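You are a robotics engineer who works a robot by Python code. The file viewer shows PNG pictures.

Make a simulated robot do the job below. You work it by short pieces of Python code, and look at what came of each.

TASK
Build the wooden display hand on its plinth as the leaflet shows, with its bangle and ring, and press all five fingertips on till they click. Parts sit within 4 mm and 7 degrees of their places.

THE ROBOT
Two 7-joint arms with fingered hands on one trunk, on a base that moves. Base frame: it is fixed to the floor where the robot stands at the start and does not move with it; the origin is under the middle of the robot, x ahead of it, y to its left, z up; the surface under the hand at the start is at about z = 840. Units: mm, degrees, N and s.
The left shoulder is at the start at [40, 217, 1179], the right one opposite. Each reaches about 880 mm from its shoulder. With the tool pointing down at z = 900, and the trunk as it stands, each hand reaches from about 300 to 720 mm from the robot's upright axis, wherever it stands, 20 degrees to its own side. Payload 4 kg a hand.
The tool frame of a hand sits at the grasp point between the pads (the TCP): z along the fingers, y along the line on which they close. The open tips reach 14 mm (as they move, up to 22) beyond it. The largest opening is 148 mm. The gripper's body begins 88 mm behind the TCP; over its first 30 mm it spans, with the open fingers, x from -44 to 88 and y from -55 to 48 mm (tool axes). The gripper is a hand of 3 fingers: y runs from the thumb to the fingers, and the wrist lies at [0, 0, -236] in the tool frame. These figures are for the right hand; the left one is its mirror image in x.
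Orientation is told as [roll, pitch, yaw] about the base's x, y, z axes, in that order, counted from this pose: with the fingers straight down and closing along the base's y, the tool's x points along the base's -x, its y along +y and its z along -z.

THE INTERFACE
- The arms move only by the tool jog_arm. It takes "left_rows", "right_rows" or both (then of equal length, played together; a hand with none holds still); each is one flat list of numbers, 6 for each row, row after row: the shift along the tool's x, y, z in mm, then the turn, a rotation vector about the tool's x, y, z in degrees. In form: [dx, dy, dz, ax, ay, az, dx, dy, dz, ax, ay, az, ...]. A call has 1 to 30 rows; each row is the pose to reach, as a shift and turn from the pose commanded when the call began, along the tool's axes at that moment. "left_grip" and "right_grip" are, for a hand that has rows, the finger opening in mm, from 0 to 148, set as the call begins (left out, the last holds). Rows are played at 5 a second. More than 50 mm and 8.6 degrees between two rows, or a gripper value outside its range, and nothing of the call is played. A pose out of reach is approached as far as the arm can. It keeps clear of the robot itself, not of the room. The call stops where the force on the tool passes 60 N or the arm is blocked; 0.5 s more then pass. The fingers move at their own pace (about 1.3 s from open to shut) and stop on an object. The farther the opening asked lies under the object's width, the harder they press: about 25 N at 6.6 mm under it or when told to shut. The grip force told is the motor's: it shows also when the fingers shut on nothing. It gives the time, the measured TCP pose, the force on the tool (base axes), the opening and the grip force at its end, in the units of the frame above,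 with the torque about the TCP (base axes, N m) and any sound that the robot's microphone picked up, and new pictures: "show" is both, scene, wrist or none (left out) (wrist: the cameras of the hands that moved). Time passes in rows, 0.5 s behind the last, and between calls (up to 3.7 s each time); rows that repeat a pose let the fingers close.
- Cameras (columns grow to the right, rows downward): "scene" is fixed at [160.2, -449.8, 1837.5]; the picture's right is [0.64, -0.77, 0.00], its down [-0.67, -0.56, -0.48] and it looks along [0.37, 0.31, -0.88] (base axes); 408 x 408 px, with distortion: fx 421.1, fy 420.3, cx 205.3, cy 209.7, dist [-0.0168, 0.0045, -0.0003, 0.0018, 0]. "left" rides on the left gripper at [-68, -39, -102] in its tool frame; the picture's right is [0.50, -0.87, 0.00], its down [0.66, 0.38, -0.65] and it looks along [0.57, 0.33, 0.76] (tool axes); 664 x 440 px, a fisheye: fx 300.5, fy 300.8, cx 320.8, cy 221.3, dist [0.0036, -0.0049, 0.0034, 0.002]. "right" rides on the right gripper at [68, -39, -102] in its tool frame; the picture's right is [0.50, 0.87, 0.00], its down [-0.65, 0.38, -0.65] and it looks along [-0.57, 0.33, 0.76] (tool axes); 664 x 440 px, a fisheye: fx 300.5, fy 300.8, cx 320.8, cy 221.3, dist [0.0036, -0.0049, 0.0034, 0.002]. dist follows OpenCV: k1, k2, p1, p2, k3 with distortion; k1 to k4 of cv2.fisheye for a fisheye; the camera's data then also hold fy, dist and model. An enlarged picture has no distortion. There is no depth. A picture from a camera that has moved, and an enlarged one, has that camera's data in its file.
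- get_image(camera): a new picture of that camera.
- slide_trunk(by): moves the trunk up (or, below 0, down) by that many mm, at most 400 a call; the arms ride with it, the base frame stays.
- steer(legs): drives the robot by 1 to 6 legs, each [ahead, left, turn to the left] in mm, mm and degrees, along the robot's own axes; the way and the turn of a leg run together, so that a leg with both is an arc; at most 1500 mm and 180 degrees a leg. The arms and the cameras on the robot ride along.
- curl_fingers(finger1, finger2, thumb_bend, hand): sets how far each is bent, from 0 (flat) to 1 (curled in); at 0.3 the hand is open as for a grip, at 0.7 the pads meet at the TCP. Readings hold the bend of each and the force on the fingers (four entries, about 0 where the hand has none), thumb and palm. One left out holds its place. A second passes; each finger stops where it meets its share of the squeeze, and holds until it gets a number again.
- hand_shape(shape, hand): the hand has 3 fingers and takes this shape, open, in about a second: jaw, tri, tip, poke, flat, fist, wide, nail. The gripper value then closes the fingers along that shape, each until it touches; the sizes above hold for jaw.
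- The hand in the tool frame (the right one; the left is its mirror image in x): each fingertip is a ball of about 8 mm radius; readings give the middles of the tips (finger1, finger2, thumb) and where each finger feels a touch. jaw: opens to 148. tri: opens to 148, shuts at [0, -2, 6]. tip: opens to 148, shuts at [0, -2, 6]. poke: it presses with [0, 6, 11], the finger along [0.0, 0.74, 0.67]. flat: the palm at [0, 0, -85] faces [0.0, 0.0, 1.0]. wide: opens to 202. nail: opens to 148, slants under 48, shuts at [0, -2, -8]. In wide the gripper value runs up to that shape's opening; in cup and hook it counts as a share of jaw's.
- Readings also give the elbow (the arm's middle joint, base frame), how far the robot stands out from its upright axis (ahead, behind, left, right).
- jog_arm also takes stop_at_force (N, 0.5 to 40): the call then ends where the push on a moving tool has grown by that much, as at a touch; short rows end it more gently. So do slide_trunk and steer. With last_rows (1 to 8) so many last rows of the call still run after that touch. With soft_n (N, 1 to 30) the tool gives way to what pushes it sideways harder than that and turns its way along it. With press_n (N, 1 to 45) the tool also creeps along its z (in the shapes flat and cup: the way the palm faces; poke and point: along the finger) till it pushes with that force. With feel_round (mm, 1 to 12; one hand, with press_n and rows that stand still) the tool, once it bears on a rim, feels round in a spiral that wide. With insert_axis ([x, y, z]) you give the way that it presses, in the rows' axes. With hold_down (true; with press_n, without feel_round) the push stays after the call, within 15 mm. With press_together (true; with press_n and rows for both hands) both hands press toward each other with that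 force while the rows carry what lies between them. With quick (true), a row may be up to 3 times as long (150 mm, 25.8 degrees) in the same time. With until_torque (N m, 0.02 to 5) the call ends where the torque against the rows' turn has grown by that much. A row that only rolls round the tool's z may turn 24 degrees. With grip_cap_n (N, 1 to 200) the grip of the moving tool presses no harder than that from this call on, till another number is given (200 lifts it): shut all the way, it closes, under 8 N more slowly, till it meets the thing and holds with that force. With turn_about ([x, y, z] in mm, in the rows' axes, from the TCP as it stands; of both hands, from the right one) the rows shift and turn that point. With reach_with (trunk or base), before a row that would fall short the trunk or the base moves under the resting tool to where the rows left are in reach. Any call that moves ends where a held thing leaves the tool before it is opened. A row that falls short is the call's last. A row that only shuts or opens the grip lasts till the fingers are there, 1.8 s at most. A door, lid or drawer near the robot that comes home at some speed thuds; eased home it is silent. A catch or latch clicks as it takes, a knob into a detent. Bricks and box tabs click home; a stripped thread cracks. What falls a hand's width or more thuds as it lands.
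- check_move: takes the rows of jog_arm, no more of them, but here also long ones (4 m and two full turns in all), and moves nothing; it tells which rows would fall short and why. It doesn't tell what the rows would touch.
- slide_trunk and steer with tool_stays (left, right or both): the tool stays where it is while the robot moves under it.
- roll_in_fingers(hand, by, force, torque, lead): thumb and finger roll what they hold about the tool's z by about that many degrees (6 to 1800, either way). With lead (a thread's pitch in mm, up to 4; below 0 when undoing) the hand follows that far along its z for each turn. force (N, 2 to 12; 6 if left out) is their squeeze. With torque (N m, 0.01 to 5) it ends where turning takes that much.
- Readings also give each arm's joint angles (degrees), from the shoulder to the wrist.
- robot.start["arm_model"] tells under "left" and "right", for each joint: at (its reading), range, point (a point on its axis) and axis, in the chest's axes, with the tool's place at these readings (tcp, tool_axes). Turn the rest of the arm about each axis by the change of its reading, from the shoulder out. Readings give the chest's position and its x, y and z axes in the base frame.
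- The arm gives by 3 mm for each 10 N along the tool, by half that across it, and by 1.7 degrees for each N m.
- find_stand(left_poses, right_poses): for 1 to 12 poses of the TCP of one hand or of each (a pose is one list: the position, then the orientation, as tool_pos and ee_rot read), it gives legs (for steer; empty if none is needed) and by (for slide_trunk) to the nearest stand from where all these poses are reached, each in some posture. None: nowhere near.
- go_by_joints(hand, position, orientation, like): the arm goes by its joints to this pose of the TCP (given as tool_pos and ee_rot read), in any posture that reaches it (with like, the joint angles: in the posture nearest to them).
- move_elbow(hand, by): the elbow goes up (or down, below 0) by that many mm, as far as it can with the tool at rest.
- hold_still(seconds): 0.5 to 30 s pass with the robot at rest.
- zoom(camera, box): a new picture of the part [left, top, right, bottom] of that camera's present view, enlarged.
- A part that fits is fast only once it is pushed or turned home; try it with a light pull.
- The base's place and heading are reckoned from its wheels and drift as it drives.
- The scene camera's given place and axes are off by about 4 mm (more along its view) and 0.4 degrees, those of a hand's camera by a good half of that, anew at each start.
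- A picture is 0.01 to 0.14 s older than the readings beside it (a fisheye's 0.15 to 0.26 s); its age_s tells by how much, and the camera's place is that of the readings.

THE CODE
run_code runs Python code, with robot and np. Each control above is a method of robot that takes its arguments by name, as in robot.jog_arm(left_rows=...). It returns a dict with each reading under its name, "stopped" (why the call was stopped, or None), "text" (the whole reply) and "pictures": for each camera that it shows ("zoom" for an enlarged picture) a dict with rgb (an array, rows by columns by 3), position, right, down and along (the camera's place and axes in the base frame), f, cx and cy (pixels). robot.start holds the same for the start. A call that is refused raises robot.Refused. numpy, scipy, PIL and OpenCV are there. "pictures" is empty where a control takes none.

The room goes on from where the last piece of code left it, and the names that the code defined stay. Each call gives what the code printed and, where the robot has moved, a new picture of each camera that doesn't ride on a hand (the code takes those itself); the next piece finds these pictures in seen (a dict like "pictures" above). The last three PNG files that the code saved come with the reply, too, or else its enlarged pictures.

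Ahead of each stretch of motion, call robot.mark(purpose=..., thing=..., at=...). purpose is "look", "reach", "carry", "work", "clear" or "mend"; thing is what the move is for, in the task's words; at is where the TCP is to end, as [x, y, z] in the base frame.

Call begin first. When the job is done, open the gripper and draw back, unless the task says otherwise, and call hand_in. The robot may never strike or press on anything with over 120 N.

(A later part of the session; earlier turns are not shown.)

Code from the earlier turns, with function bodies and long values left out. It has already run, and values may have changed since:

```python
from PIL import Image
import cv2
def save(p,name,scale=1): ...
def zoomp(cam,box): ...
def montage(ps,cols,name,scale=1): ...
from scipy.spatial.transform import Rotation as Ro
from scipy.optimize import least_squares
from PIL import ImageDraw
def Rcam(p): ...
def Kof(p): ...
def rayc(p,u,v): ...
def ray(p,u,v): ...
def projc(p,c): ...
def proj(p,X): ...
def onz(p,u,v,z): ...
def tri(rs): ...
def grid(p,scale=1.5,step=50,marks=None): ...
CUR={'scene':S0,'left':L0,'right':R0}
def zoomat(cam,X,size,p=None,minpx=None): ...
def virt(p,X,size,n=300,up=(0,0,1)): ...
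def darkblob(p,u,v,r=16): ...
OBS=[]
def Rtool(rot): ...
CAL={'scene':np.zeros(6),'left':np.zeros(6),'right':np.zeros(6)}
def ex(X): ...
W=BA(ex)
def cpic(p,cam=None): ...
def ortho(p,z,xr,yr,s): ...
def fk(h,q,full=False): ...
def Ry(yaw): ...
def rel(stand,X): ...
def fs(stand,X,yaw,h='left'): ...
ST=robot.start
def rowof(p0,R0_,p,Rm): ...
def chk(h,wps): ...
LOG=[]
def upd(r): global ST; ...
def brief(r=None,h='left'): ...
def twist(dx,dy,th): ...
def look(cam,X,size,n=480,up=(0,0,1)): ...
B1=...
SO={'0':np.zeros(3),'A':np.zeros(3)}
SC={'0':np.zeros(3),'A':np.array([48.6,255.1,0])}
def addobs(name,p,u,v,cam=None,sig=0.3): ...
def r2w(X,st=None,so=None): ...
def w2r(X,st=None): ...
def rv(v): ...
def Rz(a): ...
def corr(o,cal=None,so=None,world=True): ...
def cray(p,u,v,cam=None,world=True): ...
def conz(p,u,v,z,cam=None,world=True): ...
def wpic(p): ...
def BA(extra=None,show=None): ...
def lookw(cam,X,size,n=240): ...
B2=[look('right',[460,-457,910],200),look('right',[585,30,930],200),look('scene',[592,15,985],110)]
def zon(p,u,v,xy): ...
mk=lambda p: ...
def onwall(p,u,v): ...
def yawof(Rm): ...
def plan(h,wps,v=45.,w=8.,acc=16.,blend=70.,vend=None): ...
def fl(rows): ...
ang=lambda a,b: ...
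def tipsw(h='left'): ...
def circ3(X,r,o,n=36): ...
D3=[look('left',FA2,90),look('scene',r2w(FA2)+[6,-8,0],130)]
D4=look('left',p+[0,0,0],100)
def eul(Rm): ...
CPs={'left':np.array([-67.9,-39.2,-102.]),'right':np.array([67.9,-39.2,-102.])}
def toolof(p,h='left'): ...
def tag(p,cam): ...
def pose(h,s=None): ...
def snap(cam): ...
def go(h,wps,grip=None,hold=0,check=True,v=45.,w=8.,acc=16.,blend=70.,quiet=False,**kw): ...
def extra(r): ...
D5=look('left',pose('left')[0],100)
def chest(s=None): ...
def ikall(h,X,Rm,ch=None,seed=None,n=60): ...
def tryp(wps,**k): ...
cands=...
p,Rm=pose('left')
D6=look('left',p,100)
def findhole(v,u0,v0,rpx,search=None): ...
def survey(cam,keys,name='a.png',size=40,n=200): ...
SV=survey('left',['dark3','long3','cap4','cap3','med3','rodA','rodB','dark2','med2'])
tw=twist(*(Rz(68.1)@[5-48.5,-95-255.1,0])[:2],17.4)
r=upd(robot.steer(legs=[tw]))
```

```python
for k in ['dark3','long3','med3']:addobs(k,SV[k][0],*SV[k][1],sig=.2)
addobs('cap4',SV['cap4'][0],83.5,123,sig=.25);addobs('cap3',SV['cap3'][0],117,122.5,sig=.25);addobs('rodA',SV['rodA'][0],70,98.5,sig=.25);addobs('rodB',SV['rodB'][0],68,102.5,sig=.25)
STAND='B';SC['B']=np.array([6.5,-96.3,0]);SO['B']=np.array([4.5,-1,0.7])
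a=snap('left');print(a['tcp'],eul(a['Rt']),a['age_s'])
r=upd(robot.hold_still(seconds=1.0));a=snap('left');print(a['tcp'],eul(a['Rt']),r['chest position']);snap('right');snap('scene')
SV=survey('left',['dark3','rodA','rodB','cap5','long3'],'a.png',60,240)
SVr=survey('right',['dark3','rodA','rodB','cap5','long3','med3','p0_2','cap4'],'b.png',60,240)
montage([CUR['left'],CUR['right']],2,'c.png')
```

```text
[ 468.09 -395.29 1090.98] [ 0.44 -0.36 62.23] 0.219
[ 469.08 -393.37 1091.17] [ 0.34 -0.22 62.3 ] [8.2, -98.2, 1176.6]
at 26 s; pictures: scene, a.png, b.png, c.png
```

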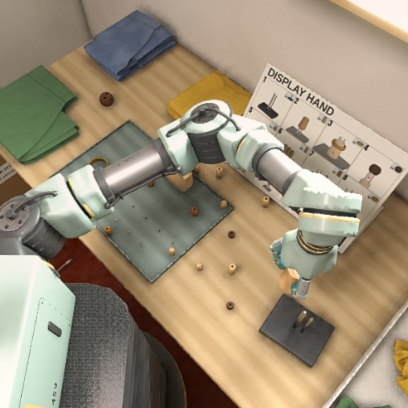

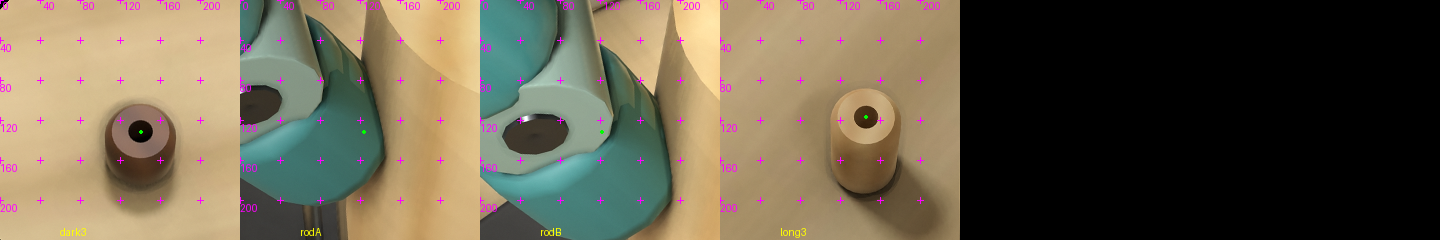

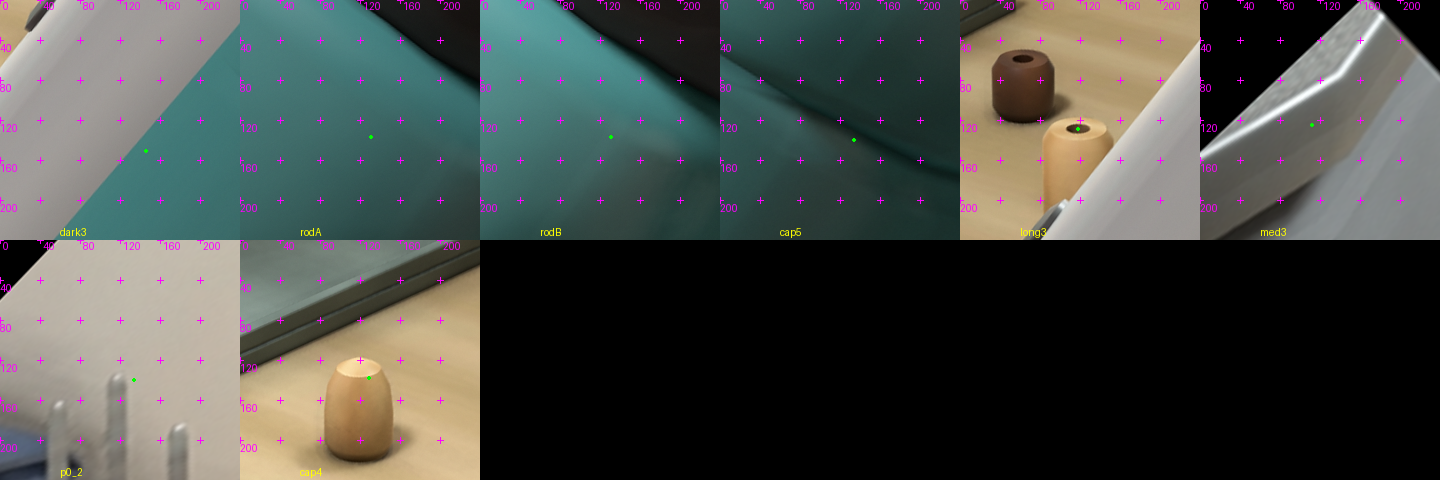

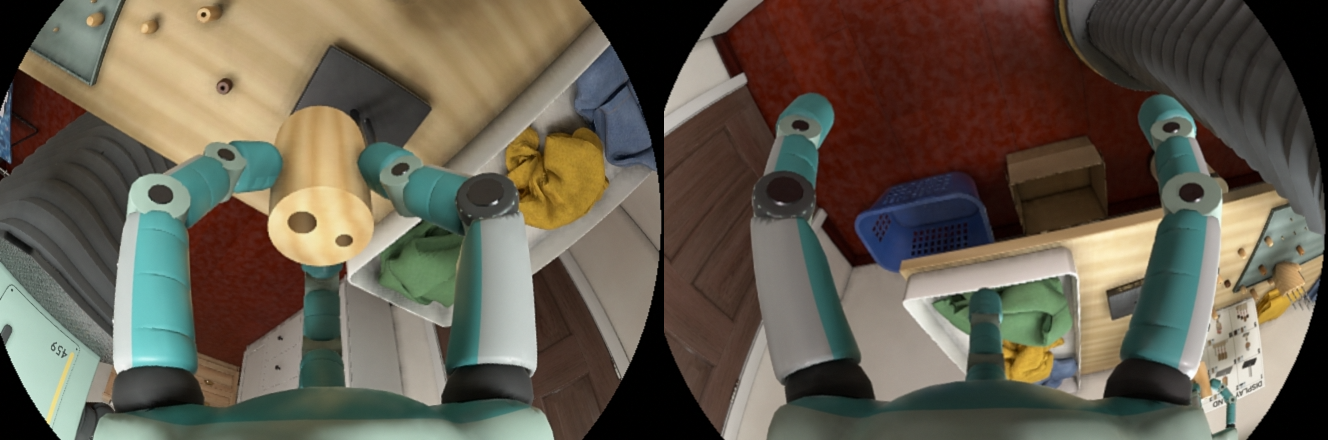

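```python
for k in ['dark3','long3']:addobs(k,SV[k][0],*SV[k][1],sig=.2)
addobs('long3',SVr['long3'][0],*SVr['long3'][1],sig=.3);addobs('cap4',SVr['cap4'][0],118.5,127.5);addobs('p0_2',SVr['p0_2'][0],116.5,134);addobs('dark2',SVr['long3'][0],63,58.5)
v=look('left',w2r(W['cap4']),50,200);v2=look('left',w2r(W['cap3']),50,200)
def vkey(o): return (o['cam'],o['stand'])+tuple(np.round(o['o'],2))
VK=[];[VK.append(vkey(o)) for o in OBS if vkey(o) not in VK];print(VK)
LOOSE={k for k in VK if k[1]=='A' and k[0]!='scene' and (k[0]=='right' or abs(k[2]-240)<40)};print(LOOSE)
VE={}
from scipy.sparse import lil_matrix
def BA(extra=None,show=None,st=.35,sr=.04):
    from collections import Counter
    cnt=Counter(o['name'] for o in OBS);names=sorted(n for n in cnt if cnt[n]>1)
    ob=[o for o in OBS if cnt[o['name']]>1];ix={n:i for i,n in enumerate(names)}
    vk=[];[vk.append(vkey(o)) for o in ob if vkey(o) not in vk]
    X0=[tri([corr(o) for o in ob if o['name']==n])[0] for n in names];sts=list(SO);cams=['scene','left','right']
    I=np.array([ix[o['name']] for o in ob]);Ci=np.array([cams.index(o['cam']) for o in ob]);Si=np.array([sts.index(o['stand']) for o in ob]);Vi=np.array([vk.index(vkey(o)) for o in ob])
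    O=np.array([o['o'] for o in ob]);D=np.array([o['d'] for o in ob]);RT=np.array([np.eye(3) if o['Rt'] is None else o['Rt'] for o in ob]);sg=np.array([o['sig'] for o in ob])[:,None]
    SCa=np.array([SC[s] for s in sts])[Si]
    vs=np.array([[1e-3]*6 if k[0]=='scene' else ([2.5]*3+[.25]*3 if k in LOOSE else [st]*3+[sr]*3) for k in vk])
    cs=np.array([[5,5,6,.45,.45,.45],[2.3,2.3,2.3,.25,.25,.25],[2.3,2.3,2.3,.25,.25,.25]]);ss=np.array([[1e-3]*3 if s=='0' else [8,8,1] for s in sts])
    n1=18;n2=n1+3*len(sts);n3=n2+6*len(vk)
    def un(x):return x[:n1].reshape(3,6)*cs,x[n1:n2].reshape(-1,3)*ss,x[n2:n3].reshape(-1,6)*vs,x[n3:].reshape(-1,3)
    def res(x):
        c,s,ve,X=un(x);o=O+np.einsum('nij,nj->ni',RT,c[Ci,:3])+ve[Vi,:3]
        w=np.radians(np.einsum('nij,nj->ni',RT,c[Ci,3:])+ve[Vi,3:]);d=D+np.cross(w,D)+.5*np.cross(w,np.cross(w,D))
        a=np.radians(s[Si,2]);ca,sa=np.cos(a),np.sin(a);rot=lambda v:np.stack([ca*v[:,0]-sa*v[:,1],sa*v[:,0]+ca*v[:,1],v[:,2]],1)
        o=rot(o-SCa)+SCa+np.c_[s[Si,:2],np.zeros(len(ob))];return np.cross(X[I]-o,rot(d))
    def f(x):
        r=[x[:n3],(res(x)/sg).ravel()]
        if extra:c,s,ve,X=un(x);r.append(np.array(extra({n:X[i] for n,i in ix.items()},c)))
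        return np.concatenate(r)
    x0=np.r_[(np.array([CAL[c] for c in cams])/cs).ravel(),(np.array([SO[s] for s in sts])/ss).ravel(),np.zeros(6*len(vk)),np.ravel(X0)]
    s=least_squares(f,x0,method='lm');c,so,ve,X=un(s.x)
    CAL.update(dict(zip(cams,c)));SO.update({k:(so[i] if k!='0' else np.zeros(3)) for i,k in enumerate(sts)});VE.update(dict(zip(vk,ve)))
    sd=np.sqrt(np.diag(np.linalg.inv(s.jac.T@s.jac)));rr=np.linalg.norm(res(s.x),axis=1)
    print('cost %.1f n %d'%(s.cost,len(ob)),CAL,SO,'sd left',sd[6:12]*cs[1])
    for n in names:
        if show is None or any(n.startswith(a) for a in show):print(n,X[ix[n]],rr[I==ix[n]])
    W.update({n:X[i] for n,i in ix.items()})
    return vk,ve
def ex(X,c):
    z=lambda n:X[n][2]
    r=[(z(a)-z(b))/.2 for a,b in [('long1','long3'),('long2','long3'),('med1','med2'),('med1','med3'),('dark1','dark2'),('dark1','dark3'),('cap1','cap4'),('cap1','cap5'),('cap2','cap3')]]
    return r+[(np.linalg.norm((X['p0_0']-X['p0_4'])[:2])-91)/.3]
vk,ve=BA(ex)
for k,e in zip(vk,ve):print(k[:2],np.round(k[2:]),e)
montage([grid(x,1,40,[proj(wpic(x),W[k])]) for x,k in((v,'cap4'),(v2,'cap3'))],2,'a.png')
```

```text
[('scene', '0', np.float64(160.2), np.float64(-449.8), np.float64(1837.5)), ('left', '0', np.float64(556.0), np.float64(-17.2), np.float64(1272.1)), ('right', '0', np.float64(294.4), np.float64(-422.8), np.float64(1179.9)), ('left', 'A', np.float64(237.0), np.float64(-271.9), np.float64(1271.3)), ('right', 'A', np.float64(-237.2), np.float64(-177.8), np.float64(1178.9)), ('left', 'A', np.float64(952.2), np.float64(276.3), np.float64(1077.9)), ('left', 'A', np.float64(475.8), np.float64(-153.1), np.float64(1193.3)), ('left', 'B', np.float64(535.7), np.float64(-352.1), np.float64(1193.2)), ('right', 'B', np.float64(-135.9), np.float64(-592.5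), np.float64(1180.7))]
{('right', 'A', np.float64(-237.2), np.float64(-177.8), np.float64(1178.9)), ('left', 'A', np.float64(237.0), np.float64(-271.9), np.float64(1271.3))}
cost 18.9 n 102 {'scene': array([-2.74,  3.38, -0.87,  0.39,  0.27,  0.43]), 'left': array([ 2.2 ,  1.16,  1.02,  0.07, -0.11, -0.11]), 'right': array([-3.51,  1.16, -1.09, -0.16, -0.12, -0.33])} {'0': array([0., 0., 0.]), 'A': array([-2.05, -0.17,  0.93]), 'B': array([ 4.88, -1.44,  0.42])} sd left [0.65 0.77 1.61 0.07 0.07 0.06]
ballA [660.91 400.44 870.77] [0.01 0.07 0.05]
ballB [676.96 409.63 870.86] [0.06 0.16 0.07]
bangle [476.54 233.33 861.73] [0.2  0.33 0.6 ]
cap1 [652.91  17.85 865.05] [0.11 0.1 ]
cap2 [ 608.96 -116.78  871.14] [0.17 0.15]
cap3 [ 419.29 -103.81  871.17] [0.2  0.11 0.12 0.11 0.1 ]
cap4 [ 433.95 -181.71  865.02] [0.08 0.17 0.13 0.02 0.09 0.09]
cap5 [ 605.86 -403.04  865.05] [0.06 0.03]
dark1 [693.87 103.35 859.22] [0.08 0.05]
dark2 [ 555.5  -186.47  859.23] [0.17 0.23 0.11 0.24]
dark3 [ 406.3  -301.19  859.19] [0.17 0.14 0.09 0.05 0.08 0.06 0.11]
faA [884.1  318.27 912.51] [0.09 0.1  0.04]
faB [870.96 305.3  912.5 ] [0.1  0.24 0.04]
long1 [677.71 -44.35 880.27] [0.07 0.06 0.05]
long2 [ 684.19 -198.6   880.24] [0.02 0.02 0.02]
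long3 [ 478.3  -249.19  880.24] [0.07 0.11 0.06 0.03 0.09 0.08]
med1 [530.76  80.14 875.23] [0.11 0.1  0.16]
med2 [540.45 -73.41 875.24] [0.06 0.04 0.01]
med3 [353.48  60.25 875.18] [0.13 0.12 0.02 0.11 0.07]
p0_0 [586.43  77.54 931.51] [0.1  0.03 0.17 0.25]
p0_1 [ 584.18   52.5  1005.12] [0.15 0.02 0.1 ]
p0_2 [ 582.37   30.78 1014.81] [0.27 0.17 0.08 0.1  0.23]
p0_3 [ 580.73    8.85 1005.03] [0.45 0.28 0.02 0.46 0.09]
p0_4 [578.77 -12.99 993.98] [0.32 0.11 0.3  0.35 0.23 0.13]
ring [364.06 154.31 856.97] [0.09 0.05]
rodA [ 460.22 -445.23  985.5 ] [0.13 0.09 0.06 0.29 0.01]
rodB [ 461.55 -463.66  979.41] [0.13 0.08 0.13 0.1 ]
('scene', '0') [ 160. -450. 1838.] [-0.  0. -0.  0.  0.  0.]
('left', '0') [ 556.  -17. 1272.] [-0.08 -0.06  0.06 -0.02  0.02 -0.02]
('right', '0') [ 294. -423. 1180.] [ 0.09  0.04  0.1   0.01 -0.02  0.01]
('left', 'A') [ 237. -272. 1271.] [ 2.3   0.71 -0.89  0.09 -0.05 -0.02]
('right', 'A') [-237. -178. 1179.] [ 1.88  0.34  0.09  0.04 -0.05  0.12]
('left', 'A') [ 952.  276. 1078.] [ 0.11 -0.07 -0.3   0.02 -0.03  0.  ]
('left', 'A') [ 476. -153. 1193.] [-0.2   0.05  0.27 -0.    0.02  0.02]
('left', 'B') [ 536. -352. 1193.] [ 0.06  0.02 -0.03  0.   -0.01  0.  ]
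('right', 'B') [-136. -592. 1181.] [-0.05 -0.02 -0.07  0.01  0.01 -0.  ]
at 26 s; pictures: a.png
```

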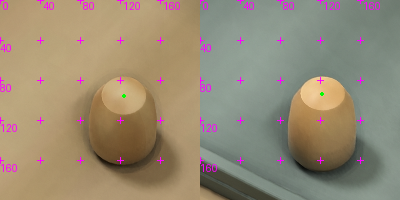

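```python
from scipy.spatial import ConvexHull
from scipy.ndimage import map_coordinates
def tpic(p):
    """calibrated picture expressed in a level 'hand frame': origin TCP, axes = tool axes turned so z is up (x=-tool x)"""
    q=cpic(p);H=p['Rt']@np.diag([-1.,1,-1]);q['position']=H.T@(q['position']-p['tcp'])
    for k in('right','down','along'):q[k]=H.T@q[k]
    return q
def hframe(h='left'):
    p,Rm=pose(h);return p,Rm@np.diag([-1.,1,-1])
TH=np.linspace(0,2*np.pi,72,endpoint=False)
def circ(r,z,cx=0,cy=0): return np.c_[cx+r*np.cos(TH),cy+r*np.sin(TH),np.full(len(TH),z)]
def place(x,M): return M@(rv(np.radians([x[3],x[4],0]))@Rz(x[5])).T+x[:3]
def tealmask(rgb):
    a=np.asarray(rgb).astype(float);m=((a[...,1]-a[...,0])>22)&((a[...,2]-a[...,0])>16)&(a[...,1]>1.35*a[...,0])
    return cv2.dilate(m.astype(np.uint8),np.ones((5,5)))>0
def fitmodel(q,model,x0,free,prior=None,rng=(8,5,3,2,2),mask=True,draw=True):
    """model(x)->(hull circles list, inner circles list); x=[pos3,tilt2,yaw,shape...]"""
    img=cv2.GaussianBlur(np.asarray(q['rgb']).astype(np.float32),(0,0),.9);bad=tealmask(q['rgb']) if mask else np.zeros(img.shape[:2],bool)
    x=np.array(x0,float);free=list(free);H_,W_=bad.shape
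    def allp(x):
        a,b=model(x);return place(x,np.concatenate(a+b)),sum(map(len,a)),[len(c) for c in b]
    for R_ in rng:
        Xp,nh,lb=allp(x);uv=proj(q,Xp);hv=ConvexHull(uv[:nh]).vertices;S=[]
        for i,j in zip(hv,np.roll(hv,-1)):
            l=np.linalg.norm(uv[j]-uv[i]);k=max(1,int(l/6))
            if l>.3:S+=[(i,j,(t+.5)/k) for t in range(k)]
        o=nh
        for l in lb:S+=[(o+i,o+(i+1)%l,.5) for i in range(0,l,2)];o+=l
        S=np.array(S);i,j,t=S[:,0].astype(int),S[:,1].astype(int),S[:,2:3]
        c=uv[i]*(1-t)+uv[j]*t;n=(uv[j]-uv[i])[:,::-1]*[1,-1];n/=np.linalg.norm(n,axis=1)[:,None]+1e-9
        s=np.arange(-R_-1,R_+1.01,.25);G=c[:,None]+s[None,:,None]*n[:,None]
        pr=np.stack([map_coordinates(img[...,k],[G[...,1],G[...,0]],order=1,mode='nearest') for k in range(3)],-1)
        g=np.linalg.norm(pr[:,4:]-pr[:,:-4],axis=2);ss=s[2:-2];b=np.argmax(g*np.exp(-.5*(ss/(R_*1.2))**2),1);gm=g[np.arange(len(b)),b]
        e=c+ss[b][:,None]*n;ok=(gm>3)&(e[:,0]>2)&(e[:,0]<W_-3)&(e[:,1]>2)&(e[:,1]<H_-3)
        ok&=~bad[np.clip(e[:,1].astype(int),0,H_-1),np.clip(e[:,0].astype(int),0,W_-1)]
        wt=np.sqrt(np.minimum(gm,12)/12)
        def f(y):
            xx=x.copy();xx[free]=y;u=proj(q,allp(xx)[0]);r=(((u[i]*(1-t)+u[j]*t-e)*n).sum(1)*wt)[ok]
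            return np.r_[r,prior(xx)] if prior else r
        sol=least_squares(f,x[free],loss='soft_l1',f_scale=.5);x[free]=sol.x
    r=sol.fun[:ok.sum()];u=proj(q,allp(x)[0])
    return x,float(np.median(abs(r))),(u[i]*(1-t)+u[j]*t)[ok]
def m_fa(x):
    rt,rb,h,a,sp=x[6:11]
    return [circ(rt,0),circ(rb,-h)],[circ(rt,0),circ(5.4,0,-a),circ(3.35,0,sp-a)]
ims=[]
# standing free (D3): shape
D3c=dict(D3[0]);D3c['Rt']=Ry(14);q=cpic(D3c)
x,e,m=fitmodel(q,m_fa,[795.5,328.5,912.5,0,0,-136.2,19.7,24.5,70.5,7,18.47],[0,1,2,5,6,7,9],rng=(20,12,6,3,2));print(x,e);ims.append(grid(q,1,480,m))
D4c=dict(D4);D4c['Rt']=Ry(14);q=cpic(D4c)
x,e,m=fitmodel(q,m_fa,x,[0,1,2,5,6,7,8,9],rng=(12,6,3,2));print(x,e);ims.append(grid(q,1,480,m));XFA=x.copy()
D7=look('left',pose('left')[0],100)
for v in (D5,D6,D7):
    q=tpic(v);x0=XFA.copy();x0[:6]=[0,1.5,20,0,0,-150]
    x,e,m=fitmodel(q,m_fa,x0,[0,1,2,3,4,5],rng=(16,10,6,3,2));print(x[:6],e,'at tips',place(x,np.array([[0,0,-25.5]])));ims.append(grid(q,1,480,m))
HF=x.copy();print(ST['left_fingertips'])
montage(ims,3,'a.png')
```

```text
[ 793.73  330.02  908.96    0.      0.   -135.79   20.04   25.08   70.5     7.95   18.47] 0.24311303823143238
[ 793.42  329.56  910.7     0.      0.   -135.7    19.93   25.59   67.75    7.96   18.47] 0.24195914453229092
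[  -0.53    0.77   17.63    0.17    0.   -150.16] 0.24288647860398088 at tips [[-0.53  0.84 -7.87]]
[  -0.57    0.69   17.84    0.29   -0.01 -150.16] 0.24634020473222312 at tips [[-0.57  0.82 -7.66]]
[  -0.46   -0.09   17.81    0.98    0.09 -150.3 ] 0.2352713714834054 at tips [[-0.5   0.34 -7.69]]
[[-23.4, 13.8, 5.6], [24.3, 12.7, 5.3], [0.0, -26.1, 6.8]]
at 26 s; pictures: a.png
```

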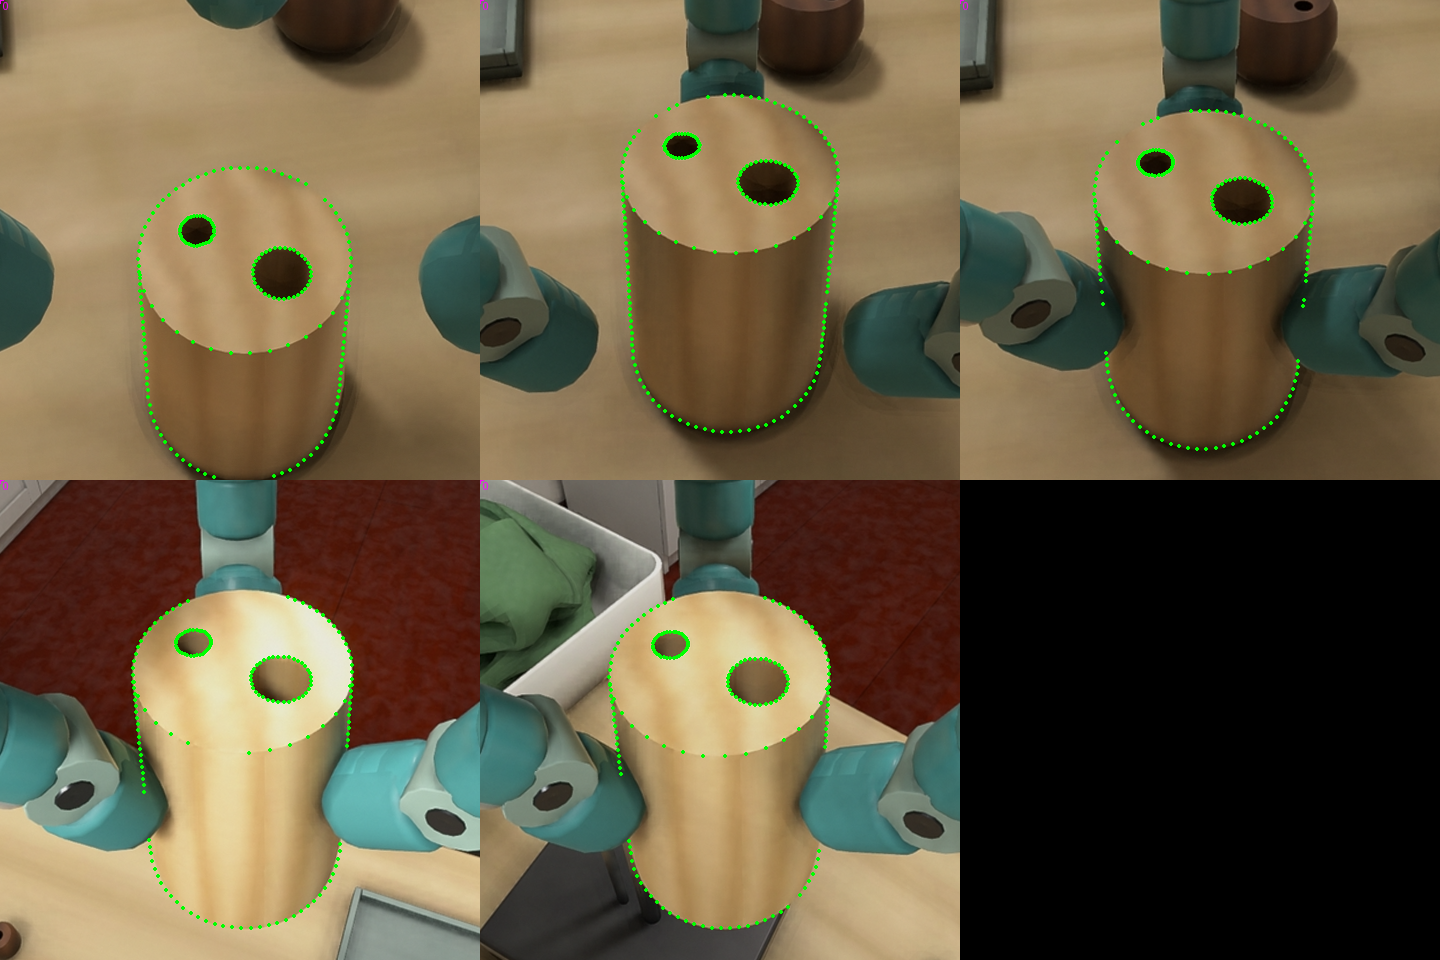

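```python
ft=lambda k,z=863.6:np.r_[W[k][:2],z]
v=look('left',w2r((ft('rodA',880)+ft('rodB',880))/2),70,600);q=wpic(v)
mk=list(proj(q,circ(5,863.6,*W['rodA'][:2])[::3]))+list(proj(q,circ(3,863.6,*W['rodB'][:2])[::4]))+list(proj(q,circ(5,900,*W['rodA'][:2])[::3]))+list(proj(q,circ(3,900,*W['rodB'][:2])[::4]))
g=dict(v);g['rgb']=(255*(np.asarray(v['rgb'])/255.)**.55).astype(np.uint8)
vs=look('scene',W['rodA']+[6,-15,-50],110,600);q=wpic(vs)
mk2=list(proj(q,circ(5,863.6,*W['rodA'][:2])[::3]))+list(proj(q,circ(3,863.6,*W['rodB'][:2])[::4]))+[proj(q,W['rodA']),proj(q,W['rodB'])]
montage([grid(g,1,50,mk),grid(vs,1,50,mk2)],2,'a.png')
print('feet',zon(B2[0],250,366,W['rodA']),zon(B2[0],290,359,W['rodB']))
pc=[conz(B1[2],*q,862.5) for q in [(86,175),(394,147),(424,381),(105,410)]];print(pc,ang(pc[0],pc[1]),ang(pc[3],pc[2]))
```

```text
feet [ 459.02 -448.36  862.82] [ 460.23 -466.89  862.74]
[array([ 509.6, -381.2,  862.5]), array([ 518.98, -517.55,  862.5 ]), array([ 411.86, -525.48,  862.5 ]), array([ 402.79, -388.78,  862.5 ])] -86.06482226211376 -86.20172359747684
at 26 s; pictures: a.png
```

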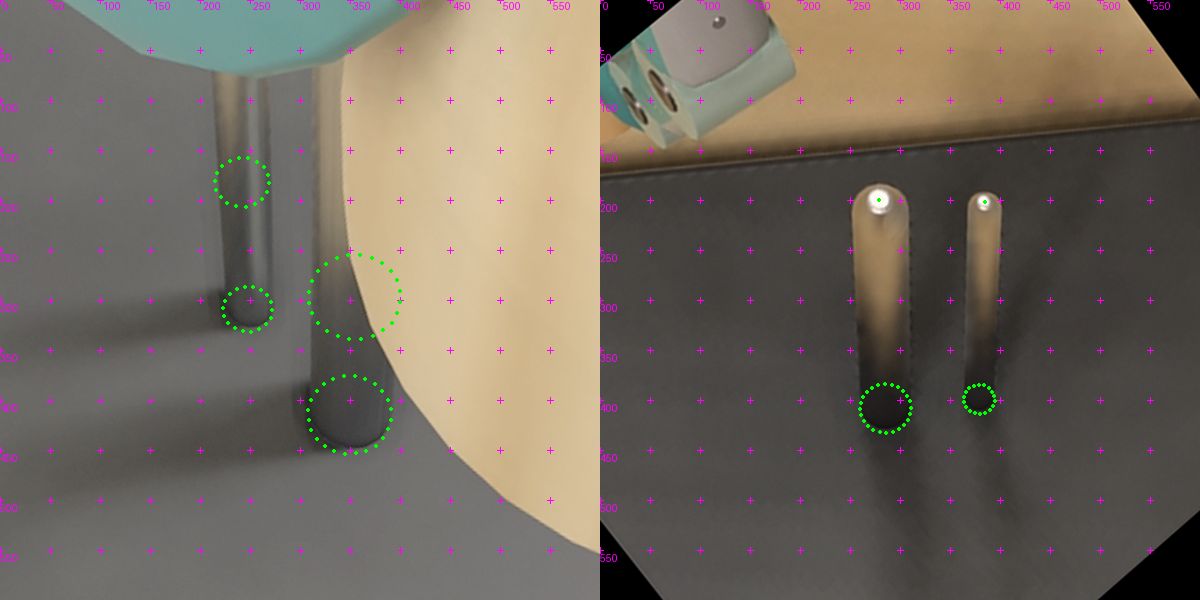

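```python
DD=np.diag([-1.,1,-1])
def Rpart(x): return rv(np.radians([x[3],x[4],0]))@Rz(x[5])
def toolfor(xh,origin,yaw):
    H=Rz(yaw)@Rpart(xh).T;return np.array(origin,float)-H@xh[:3],H@DD
rA,rB=w2r(W['rodA']),w2r(W['rodB']);RY=-86.1-SO['B'][2];e=Rz(RY)[:,0];mid=(rA+rB)/2
OFA=mid+e*(7.96-18.47/2);print(rA,rB,OFA)
t,Rm=toolfor(HF,[OFA[0],OFA[1],rA[2]+7+70],RY);print(t,eul(Rm))
go('left',[(t+[0,0,25],Rm),(t,Rm)],v=30,acc=12,blend=25,hold=2)
def fit_held(model,x0,free,size=100,dz=0,**k):
    p,_=pose('left');v=look('left',p+[0,0,dz],size);q=tpic(v);x,e,m=fitmodel(q,model,x0,free,**k);return x,e,grid(q,1,480,m)
HF,e,im=fit_held(m_fa,HF,range(6));print(HF[:6],e)
p,H=hframe();hb=p+place(HF,np.array([[-7.96,0,-70],[10.5,0,-70]]))@H.T;print('holes-rods',hb[0]-rA,hb[1]-rB,'axis',np.degrees(H@Rpart(HF)[:,2]))
snap('scene');vs=look('scene',W['rodA']+[6,-15,0],130)
montage([im,grid(vs,1,480,proj(wpic(vs),np.array([r2w(x) for x in p+place(HF,circ(25.3,-70))@H.T])))],2,'a.png')
```

```text
[ 452.79 -447.06  985.5 ] [ 453.99 -465.5   979.41] [ 453.31 -455.01  982.45]
[ 453.72 -454.66 1044.69] [-0.98 -0.09 63.78]
t 27.1 stop None rows 7 tcp [ 453.59 -456.12 1044.64] [-1.06 -0.3  63.93] err [-0.13 -1.46 -0.05] F [-0.1, -0.2, -0.8] w 39.2 gf 15.0 q [95.2, 22.6, -79.1, 79.7, -136.1, 130.4, 35.0] {"left joints allow a turn about the tool's z of": [210.0, -150.0]}
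[  -0.5    -0.17   17.83    1.1     0.03 -150.35] 0.24436955366198537
holes-rods [-0.   -1.27  7.01] [-0.05 -1.25 13.01] axis [-0.08 -0.25 57.3 ]
at 27 s; pictures: scene, a.png
```

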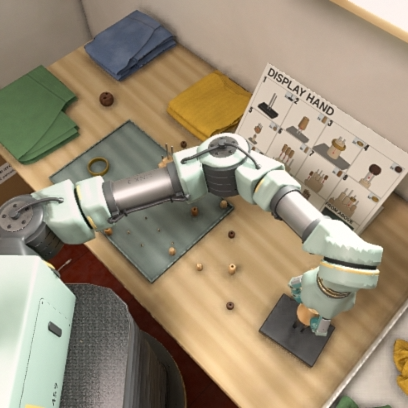

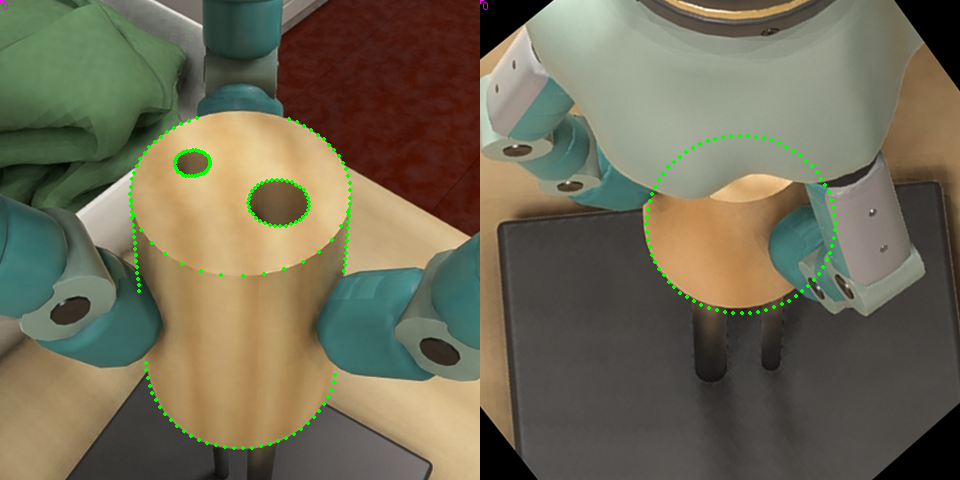

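```python
def line(h,pts,Rm=None,grip=None,**kw):
    """explicit rows through the given TCP points"""
    p0,R0_=pose(h);rows=[rowof(p0,R0_,x,R0_ if Rm is None else Rm) for x in pts]
    if grip is not None: kw[h+'_grip']=float(grip)
    r=upd(robot.jog_arm(**{h+'_rows':fl(rows)},**kw));p,Rr=pose(h)
    print('t',r['t'],'stop',r['stopped'],'tcp',p,eul(Rr),'err',p-pts[-1],'F',r[h+'_force'],'T',r[h+'_torque'],'w',r[h+'_gripper_width'],'gf',r[h+'_grip_force'],{k:v for k,v in extra(r).items() if 'allow' not in k});return r
t,Rm=toolfor(HF,[OFA[0],OFA[1],rA[2]+70],RY)
robot.mark(purpose='carry',thing='forearm down the plinth rods',at=[float(t[0]),float(t[1]),916.])
line('left',[t+[0,0,d] for d in (6,3,0,-3,-6,-9,-12,-16,-20,-25,-30,-35,-40)],Rm,stop_at_force=6)
x,e,im=fit_held(m_fa,HF,range(6));print(x[:6],e)
snap('scene');vs=look('scene',W['rodA']+[6,-15,-50],130)
montage([im,grid(vs,1,480,[proj(wpic(vs),np.r_[W[k][:2],864]) for k in('rodA','rodB')])],2,'a.png')
```

```text
t 30.2 stop None tcp [ 452.16 -455.8   997.57] [-0.94  0.08 63.9 ] err [-1.52 -1.18 -0.1 ] F [0.6, -2.9, 0.5] T [-0.02, 0.01, 0.0] w 39.2 gf 14.6 {}
[  -0.6    -0.15   17.76    0.88    0.45 -150.29] 0.23463856387814555
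at 30 s; pictures: scene, a.png
```

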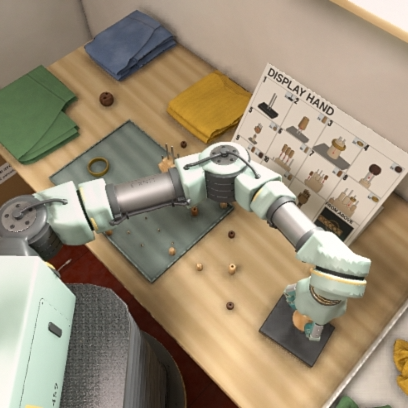

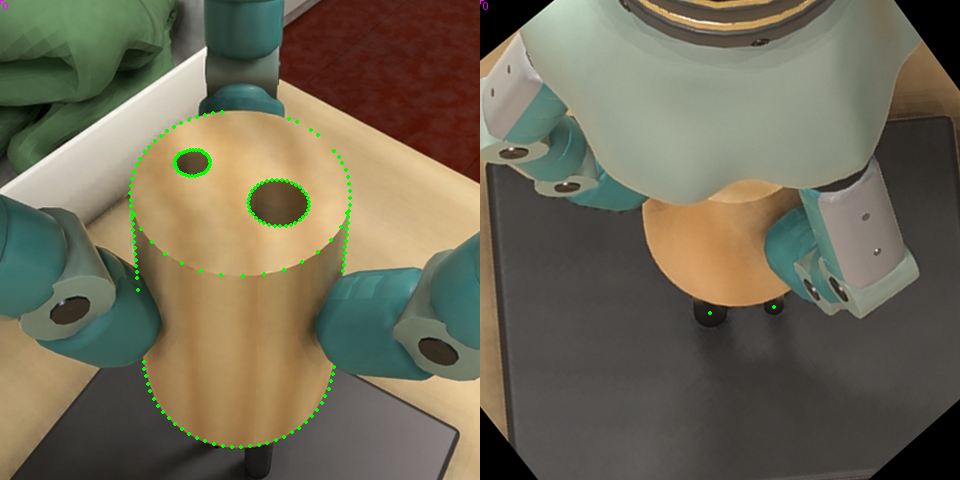

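```python
p,Rm=pose('left');t=p+[0.1,-0.5,0]
line('left',[np.r_[t[:2],z] for z in list(np.arange(p[2]-5,922,-5))+[920,918,916.5,915,913.5,912]],Rm,stop_at_force=7)
x,e,im=fit_held(m_fa,HF,range(6));print(x[:6],e);p,H=hframe();print('top holes',p+place(x,np.array([[-7.96,0,0],[10.5,0,0]]))@H.T,rA,rB)
E1=look('left',w2r(W['rodA']+[0,-9,-40]),130)
montage([im,grid(E1,1,40,proj(wpic(E1),np.array([W['rodA'],W['rodB']])))],2,'a.png')
```

```text
t 34.8 stop None tcp [ 453.98 -453.53  913.93] [-1.05  0.03 64.01] err [1.71 2.77 1.93] F [0.3, -1.3, 4.3] T [-0.02, 0.02, -0.04] w 39.1 gf 15.0 {}
[  -0.91   -0.5    17.91    1.09    0.02 -150.01] 0.2640444116942574
top holes [[ 453.18 -446.47  931.85]
 [ 454.47 -464.89  931.86]] [ 452.79 -447.06  985.5 ] [ 453.99 -465.5   979.41]
at 35 s; pictures: scene, a.png
```

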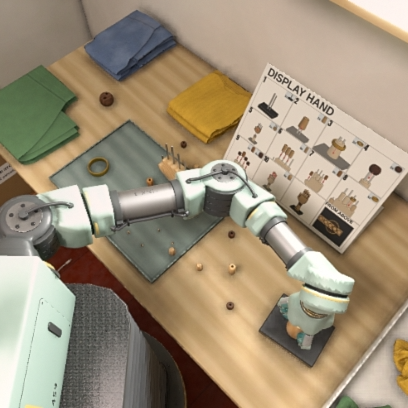

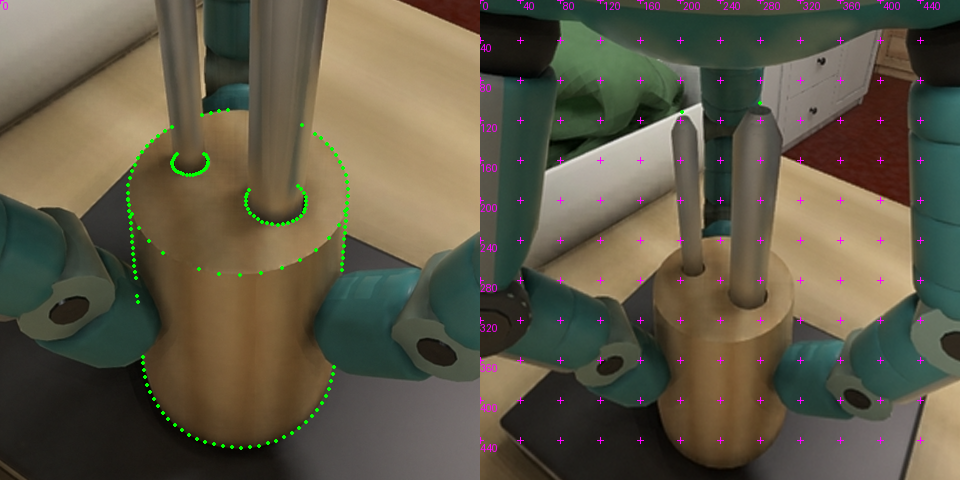

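```python
for l in LOG[-5:]:print(l['t'],l['left_tool_pos'],l['left_ee_rot'],l['left_force'],l['chest position'],Ro.from_matrix(np.array(l['chest axes']).T).as_euler('xyz',degrees=True),'fk',np.array(l['chest axes']).T@fk('left',l['left_joint angles'])[0]+l['chest position'])
snap('scene');vs=look('scene',[470,-460,910],200)
a=np.asarray(B1[2]['rgb']).astype(float);b=np.asarray(vs['rgb']).astype(float)
montage([a,b,np.clip(128+(a-b)*2,0,255)],3,'a.png')
```

```text
24.6 [469.6, -396.5, 1090.2] [0.5, -0.4, 62.3] [-0.2, -0.8, -0.4] [7.7, -101.8, 1178.4] [  0.09   0.3  -50.66] fk [ 468.95 -392.01 1092.63]
25.6 [468.6, -393.4, 1091.7] [0.4, -0.3, 62.3] [0.2, -0.2, -0.7] [8.2, -98.2, 1176.6] [  0.04   0.22 -50.65] fk [ 469.9  -388.04 1092.22]
27.1 [454.8, -455.5, 1043.8] [-1.1, -0.4, 64.0] [-0.1, -0.2, -0.8] [8.4, -98.6, 1176.6] [  0.05   0.24 -50.65] fk [ 454.91 -450.46 1044.96]
30.2 [453.7, -454.7, 997.6] [-1.0, 0.1, 63.9] [0.6, -2.9, 0.5] [5.6, -100.8, 1178.1] [  0.07   0.26 -50.66] fk [ 451.51 -451.16 1000.41]
34.8 [453.5, -454.5, 914.5] [-1.0, 0.1, 64.0] [0.3, -1.3, 4.3] [5.2, -100.3, 1178.0] [  0.07   0.23 -50.65] fk [ 451.1  -451.64  917.09]
at 35 s; pictures: a.png
```

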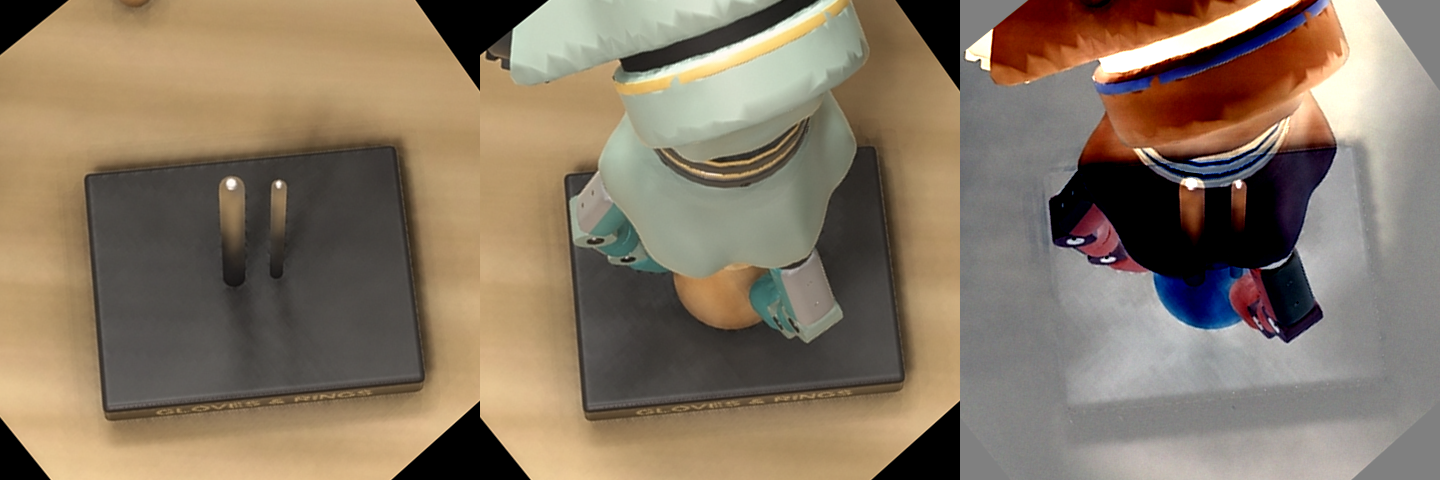

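```python
EST={};HIST=[]
def rawpic(h): return robot.get_image(camera=h)['pictures'][h]
def measure(h,r,row=None,dist=0):
    """fuse the command, the reading and the picture's pose"""
    pic=rawpic(h);tp,Rp=toolof(pic,h);tr=np.array(r[h+'_tool_pos'],float);m=(tp+tr)/2;Rm=Rp;vm=.6**2
    if row is None or h not in EST: E=dict(p=m,var=vm,Rc=Rm,R=Rm);inn=np.zeros(3);dr=np.zeros(3)
    else:
        o=EST[h];pp=o['p']+o['Rc']@row[:3];Rc=o['Rc']@rv(np.radians(row[3:]));vp=o['var']+(.3+.003*dist)**2;k=vp/(vp+vm);inn=m-pp
        dr=Ro.from_matrix(Rm@Rc.T).as_rotvec();E=dict(p=pp+k*inn,var=vp*(1-k),Rc=rv(dr*.45)@Rc,R=Rm)
    EST[h]=E;HIST.append((r['t'],h,tp,tr,inn,np.degrees(dr)));CUR[h]=tag(pic,h);return inn,np.degrees(dr)
def tag(p,cam):
    p['cam']=cam;p['stand']=STAND if cam!='scene' else '0'
    if cam!='scene':
        p['tcp'],p['Rt']=EST[cam]['p'].copy(),EST[cam]['R'].copy();p['position']=p['tcp']+p['Rt']@CPs[cam]
    return p
def snap(cam): CUR[cam]=tag(rawpic(cam),cam);return CUR[cam]
def pose(h,s=None): return EST[h]['p'].copy(),EST[h]['R'].copy()
def cpose(h): return EST[h]['p'].copy(),EST[h]['Rc'].copy()
def plan(h,wps,v=45.,w=8.,acc=16.,blend=70.):
    p0,R0_=cpose(h);pts=[np.r_[p0,0,0,0]];Rl=R0_
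    for p,y in wps:
        Rm=Rl if y is None else (Ry(y) if np.isscalar(y) else y);Rl=Rm
        pts.append(np.r_[np.array(p,float),np.degrees(Ro.from_matrix(R0_.T@Rm).as_rotvec())])
    pts=np.array(pts);D=[pts[0]]
    for i in range(1,len(pts)-1):
        a,b,c=pts[i-1:i+2];la,lc=np.linalg.norm((a-b)[:3])+1e-6,np.linalg.norm((c-b)[:3])+1e-6;bl=blend[i-1] if isinstance(blend,(list,tuple)) else blend
        s=b+(a-b)*min(bl/la,.5 if i>1 else .7);e=b+(c-b)*min(bl/lc,.5 if i<len(pts)-2 else .7)
        D+=list(np.linspace(D[-1],s,60)[1:])+[(1-t)**2*s+2*t*(1-t)*b+t*t*e for t in np.linspace(0,1,60)[1:]]
    D+=list(np.linspace(D[-1],pts[-1],120)[1:]);D=np.array(D);dd=np.diff(D,axis=0)
    ds=np.maximum(np.linalg.norm(dd[:,:3],axis=1),np.linalg.norm(dd[:,3:],axis=1)*v/w)+1e-9;s=np.r_[0,np.cumsum(ds)];Ls=s[-1]
    sm=(s[1:]+s[:-1])/2;vel=np.minimum(v,np.minimum(np.sqrt(2*acc*sm+(acc/3)**2),np.sqrt(2*acc*(Ls-sm)+(acc/4)**2)))
    t=np.r_[0,np.cumsum(ds/vel)];n=max(1,int(np.ceil(t[-1])));tt=np.linspace(0,t[-1],n+1)[1:]
    Q=np.stack([np.interp(tt,t,D[:,k]) for k in range(6)],1)
    return np.c_[(Q[:,:3]-p0)@R0_,Q[:,3:]]
def run(h,rows,grip=None,check=True,tgt=None,**kw):
    rows=np.array(rows,float);assert len(rows)<=30,len(rows)
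    if check:
        t=robot.check_move(**{h+'_rows':fl(rows)})['text'];assert t.startswith('every row'),t
    if grip is not None: kw[h+'_grip']=float(grip)
    r=upd(robot.jog_arm(**{h+'_rows':fl(rows)},**kw));free=r['stopped'] is None and not any(k in kw for k in('press_n','soft_n','feel_round'))
    inn,dr=measure(h,r,rows[-1] if free else None,np.linalg.norm(rows[-1][:3]));p,Rm=pose(h)
    print('t',r['t'],'stop',r['stopped'],'n',len(rows),'tcp',p,eul(Rm),'inn',inn,'F',r[h+'_force'],'w',r[h+'_gripper_width'],'gf',r[h+'_grip_force'],'q',np.round(r[h+'_joint angles']).astype(int).tolist(),{k:v for k,v in extra(r).items() if 'allow' not in k} or '');return r
def go(h,wps,grip=None,hold=0,pre=0,v=45.,w=8.,acc=16.,blend=70.,**kw):
    rows=plan(h,wps,v,w,acc,blend)
    return run(h,np.r_[np.zeros((pre,6)),rows,np.repeat(rows[-1:],hold,0)],grip,**kw)
def line(h,pts,Rm=None,grip=None,**kw):
    p0,R0_=cpose(h);return run(h,[rowof(p0,R0_,x,R0_ if Rm is None else Rm) for x in pts],grip,**kw)
def tryp(wps,h='left',**k):
    rows=plan(h,wps,**k);return len(rows),robot.check_move(**{h+'_rows':fl(rows[:30])})['text'].split('\n')[0][:150]
measure('left',ST);measure('right',ST);EST['left']['p'][2]-=1.4   # the command lies below: the arm gives under 4 N
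p,Rm=pose('left');BG=w2r(W['bangle']);print(p,BG)
wp=[(p+[0,0,150],64),([540,-110,1065],64),([BG[0]+10,BG[1]-10,1030],64),([BG[0],BG[1],900],64)]
print(tryp(wp,blend=[55,150,90]))
robot.mark(purpose='clear',thing='let go of the forearm',at=[float(p[0]),float(p[1]),1060.])
```

```text
[ 453.74 -454.02  912.82] [474.06 231.36 861.73]
(23, 'every row is in reach')
at 35 s; pictures: scene
```

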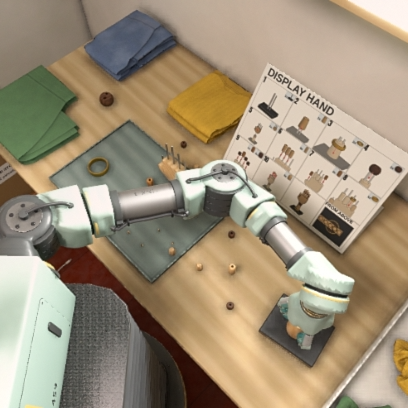

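```python
go('left',[(p+[0,0,112],64)],grip=80,pre=2)
v=look('left',w2r(W['rodA']+[0,-9,-30]),110);F1=v
robot.mark(purpose='reach',thing='bangle',at=[float(BG[0]),float(BG[1]),864.])
go('left',[([540,-120,1075],64),([BG[0]+10,BG[1]-15,1030],64),([BG[0],BG[1],905],64)],blend=[150,90],hold=1)
F2=look('left',BG,110)
montage([grid(F1,1.3,40,proj(wpic(F1),np.array([W['rodA'],W['rodB']]))),grid(F2,1.3,40,proj(cpic(F2),circ(29,BG[2],*BG[:2])))],2,'a.png')
```

```text
t 38.5 stop None n 7 tcp [ 453.99 -454.06 1023.84] [-0.09  0.02 63.48] inn [ 0.37 -0.06 -1.43] F [-0.3, 0.2, 0.4] w 79.3 gf 0.0 q [93, 23, -79, 81, -136, 128, 36] 
t 43.2 stop None n 21 tcp [474.69 231.66 904.46] [ 0.25  0.06 64.  ] inn [ 0.66  0.32 -0.58] F [0.3, -0.1, -0.4] w 79.3 gf 0.0 q [102, 140, -98, 125, -137, 117, -29]
at 43 s; pictures: scene, a.png
```

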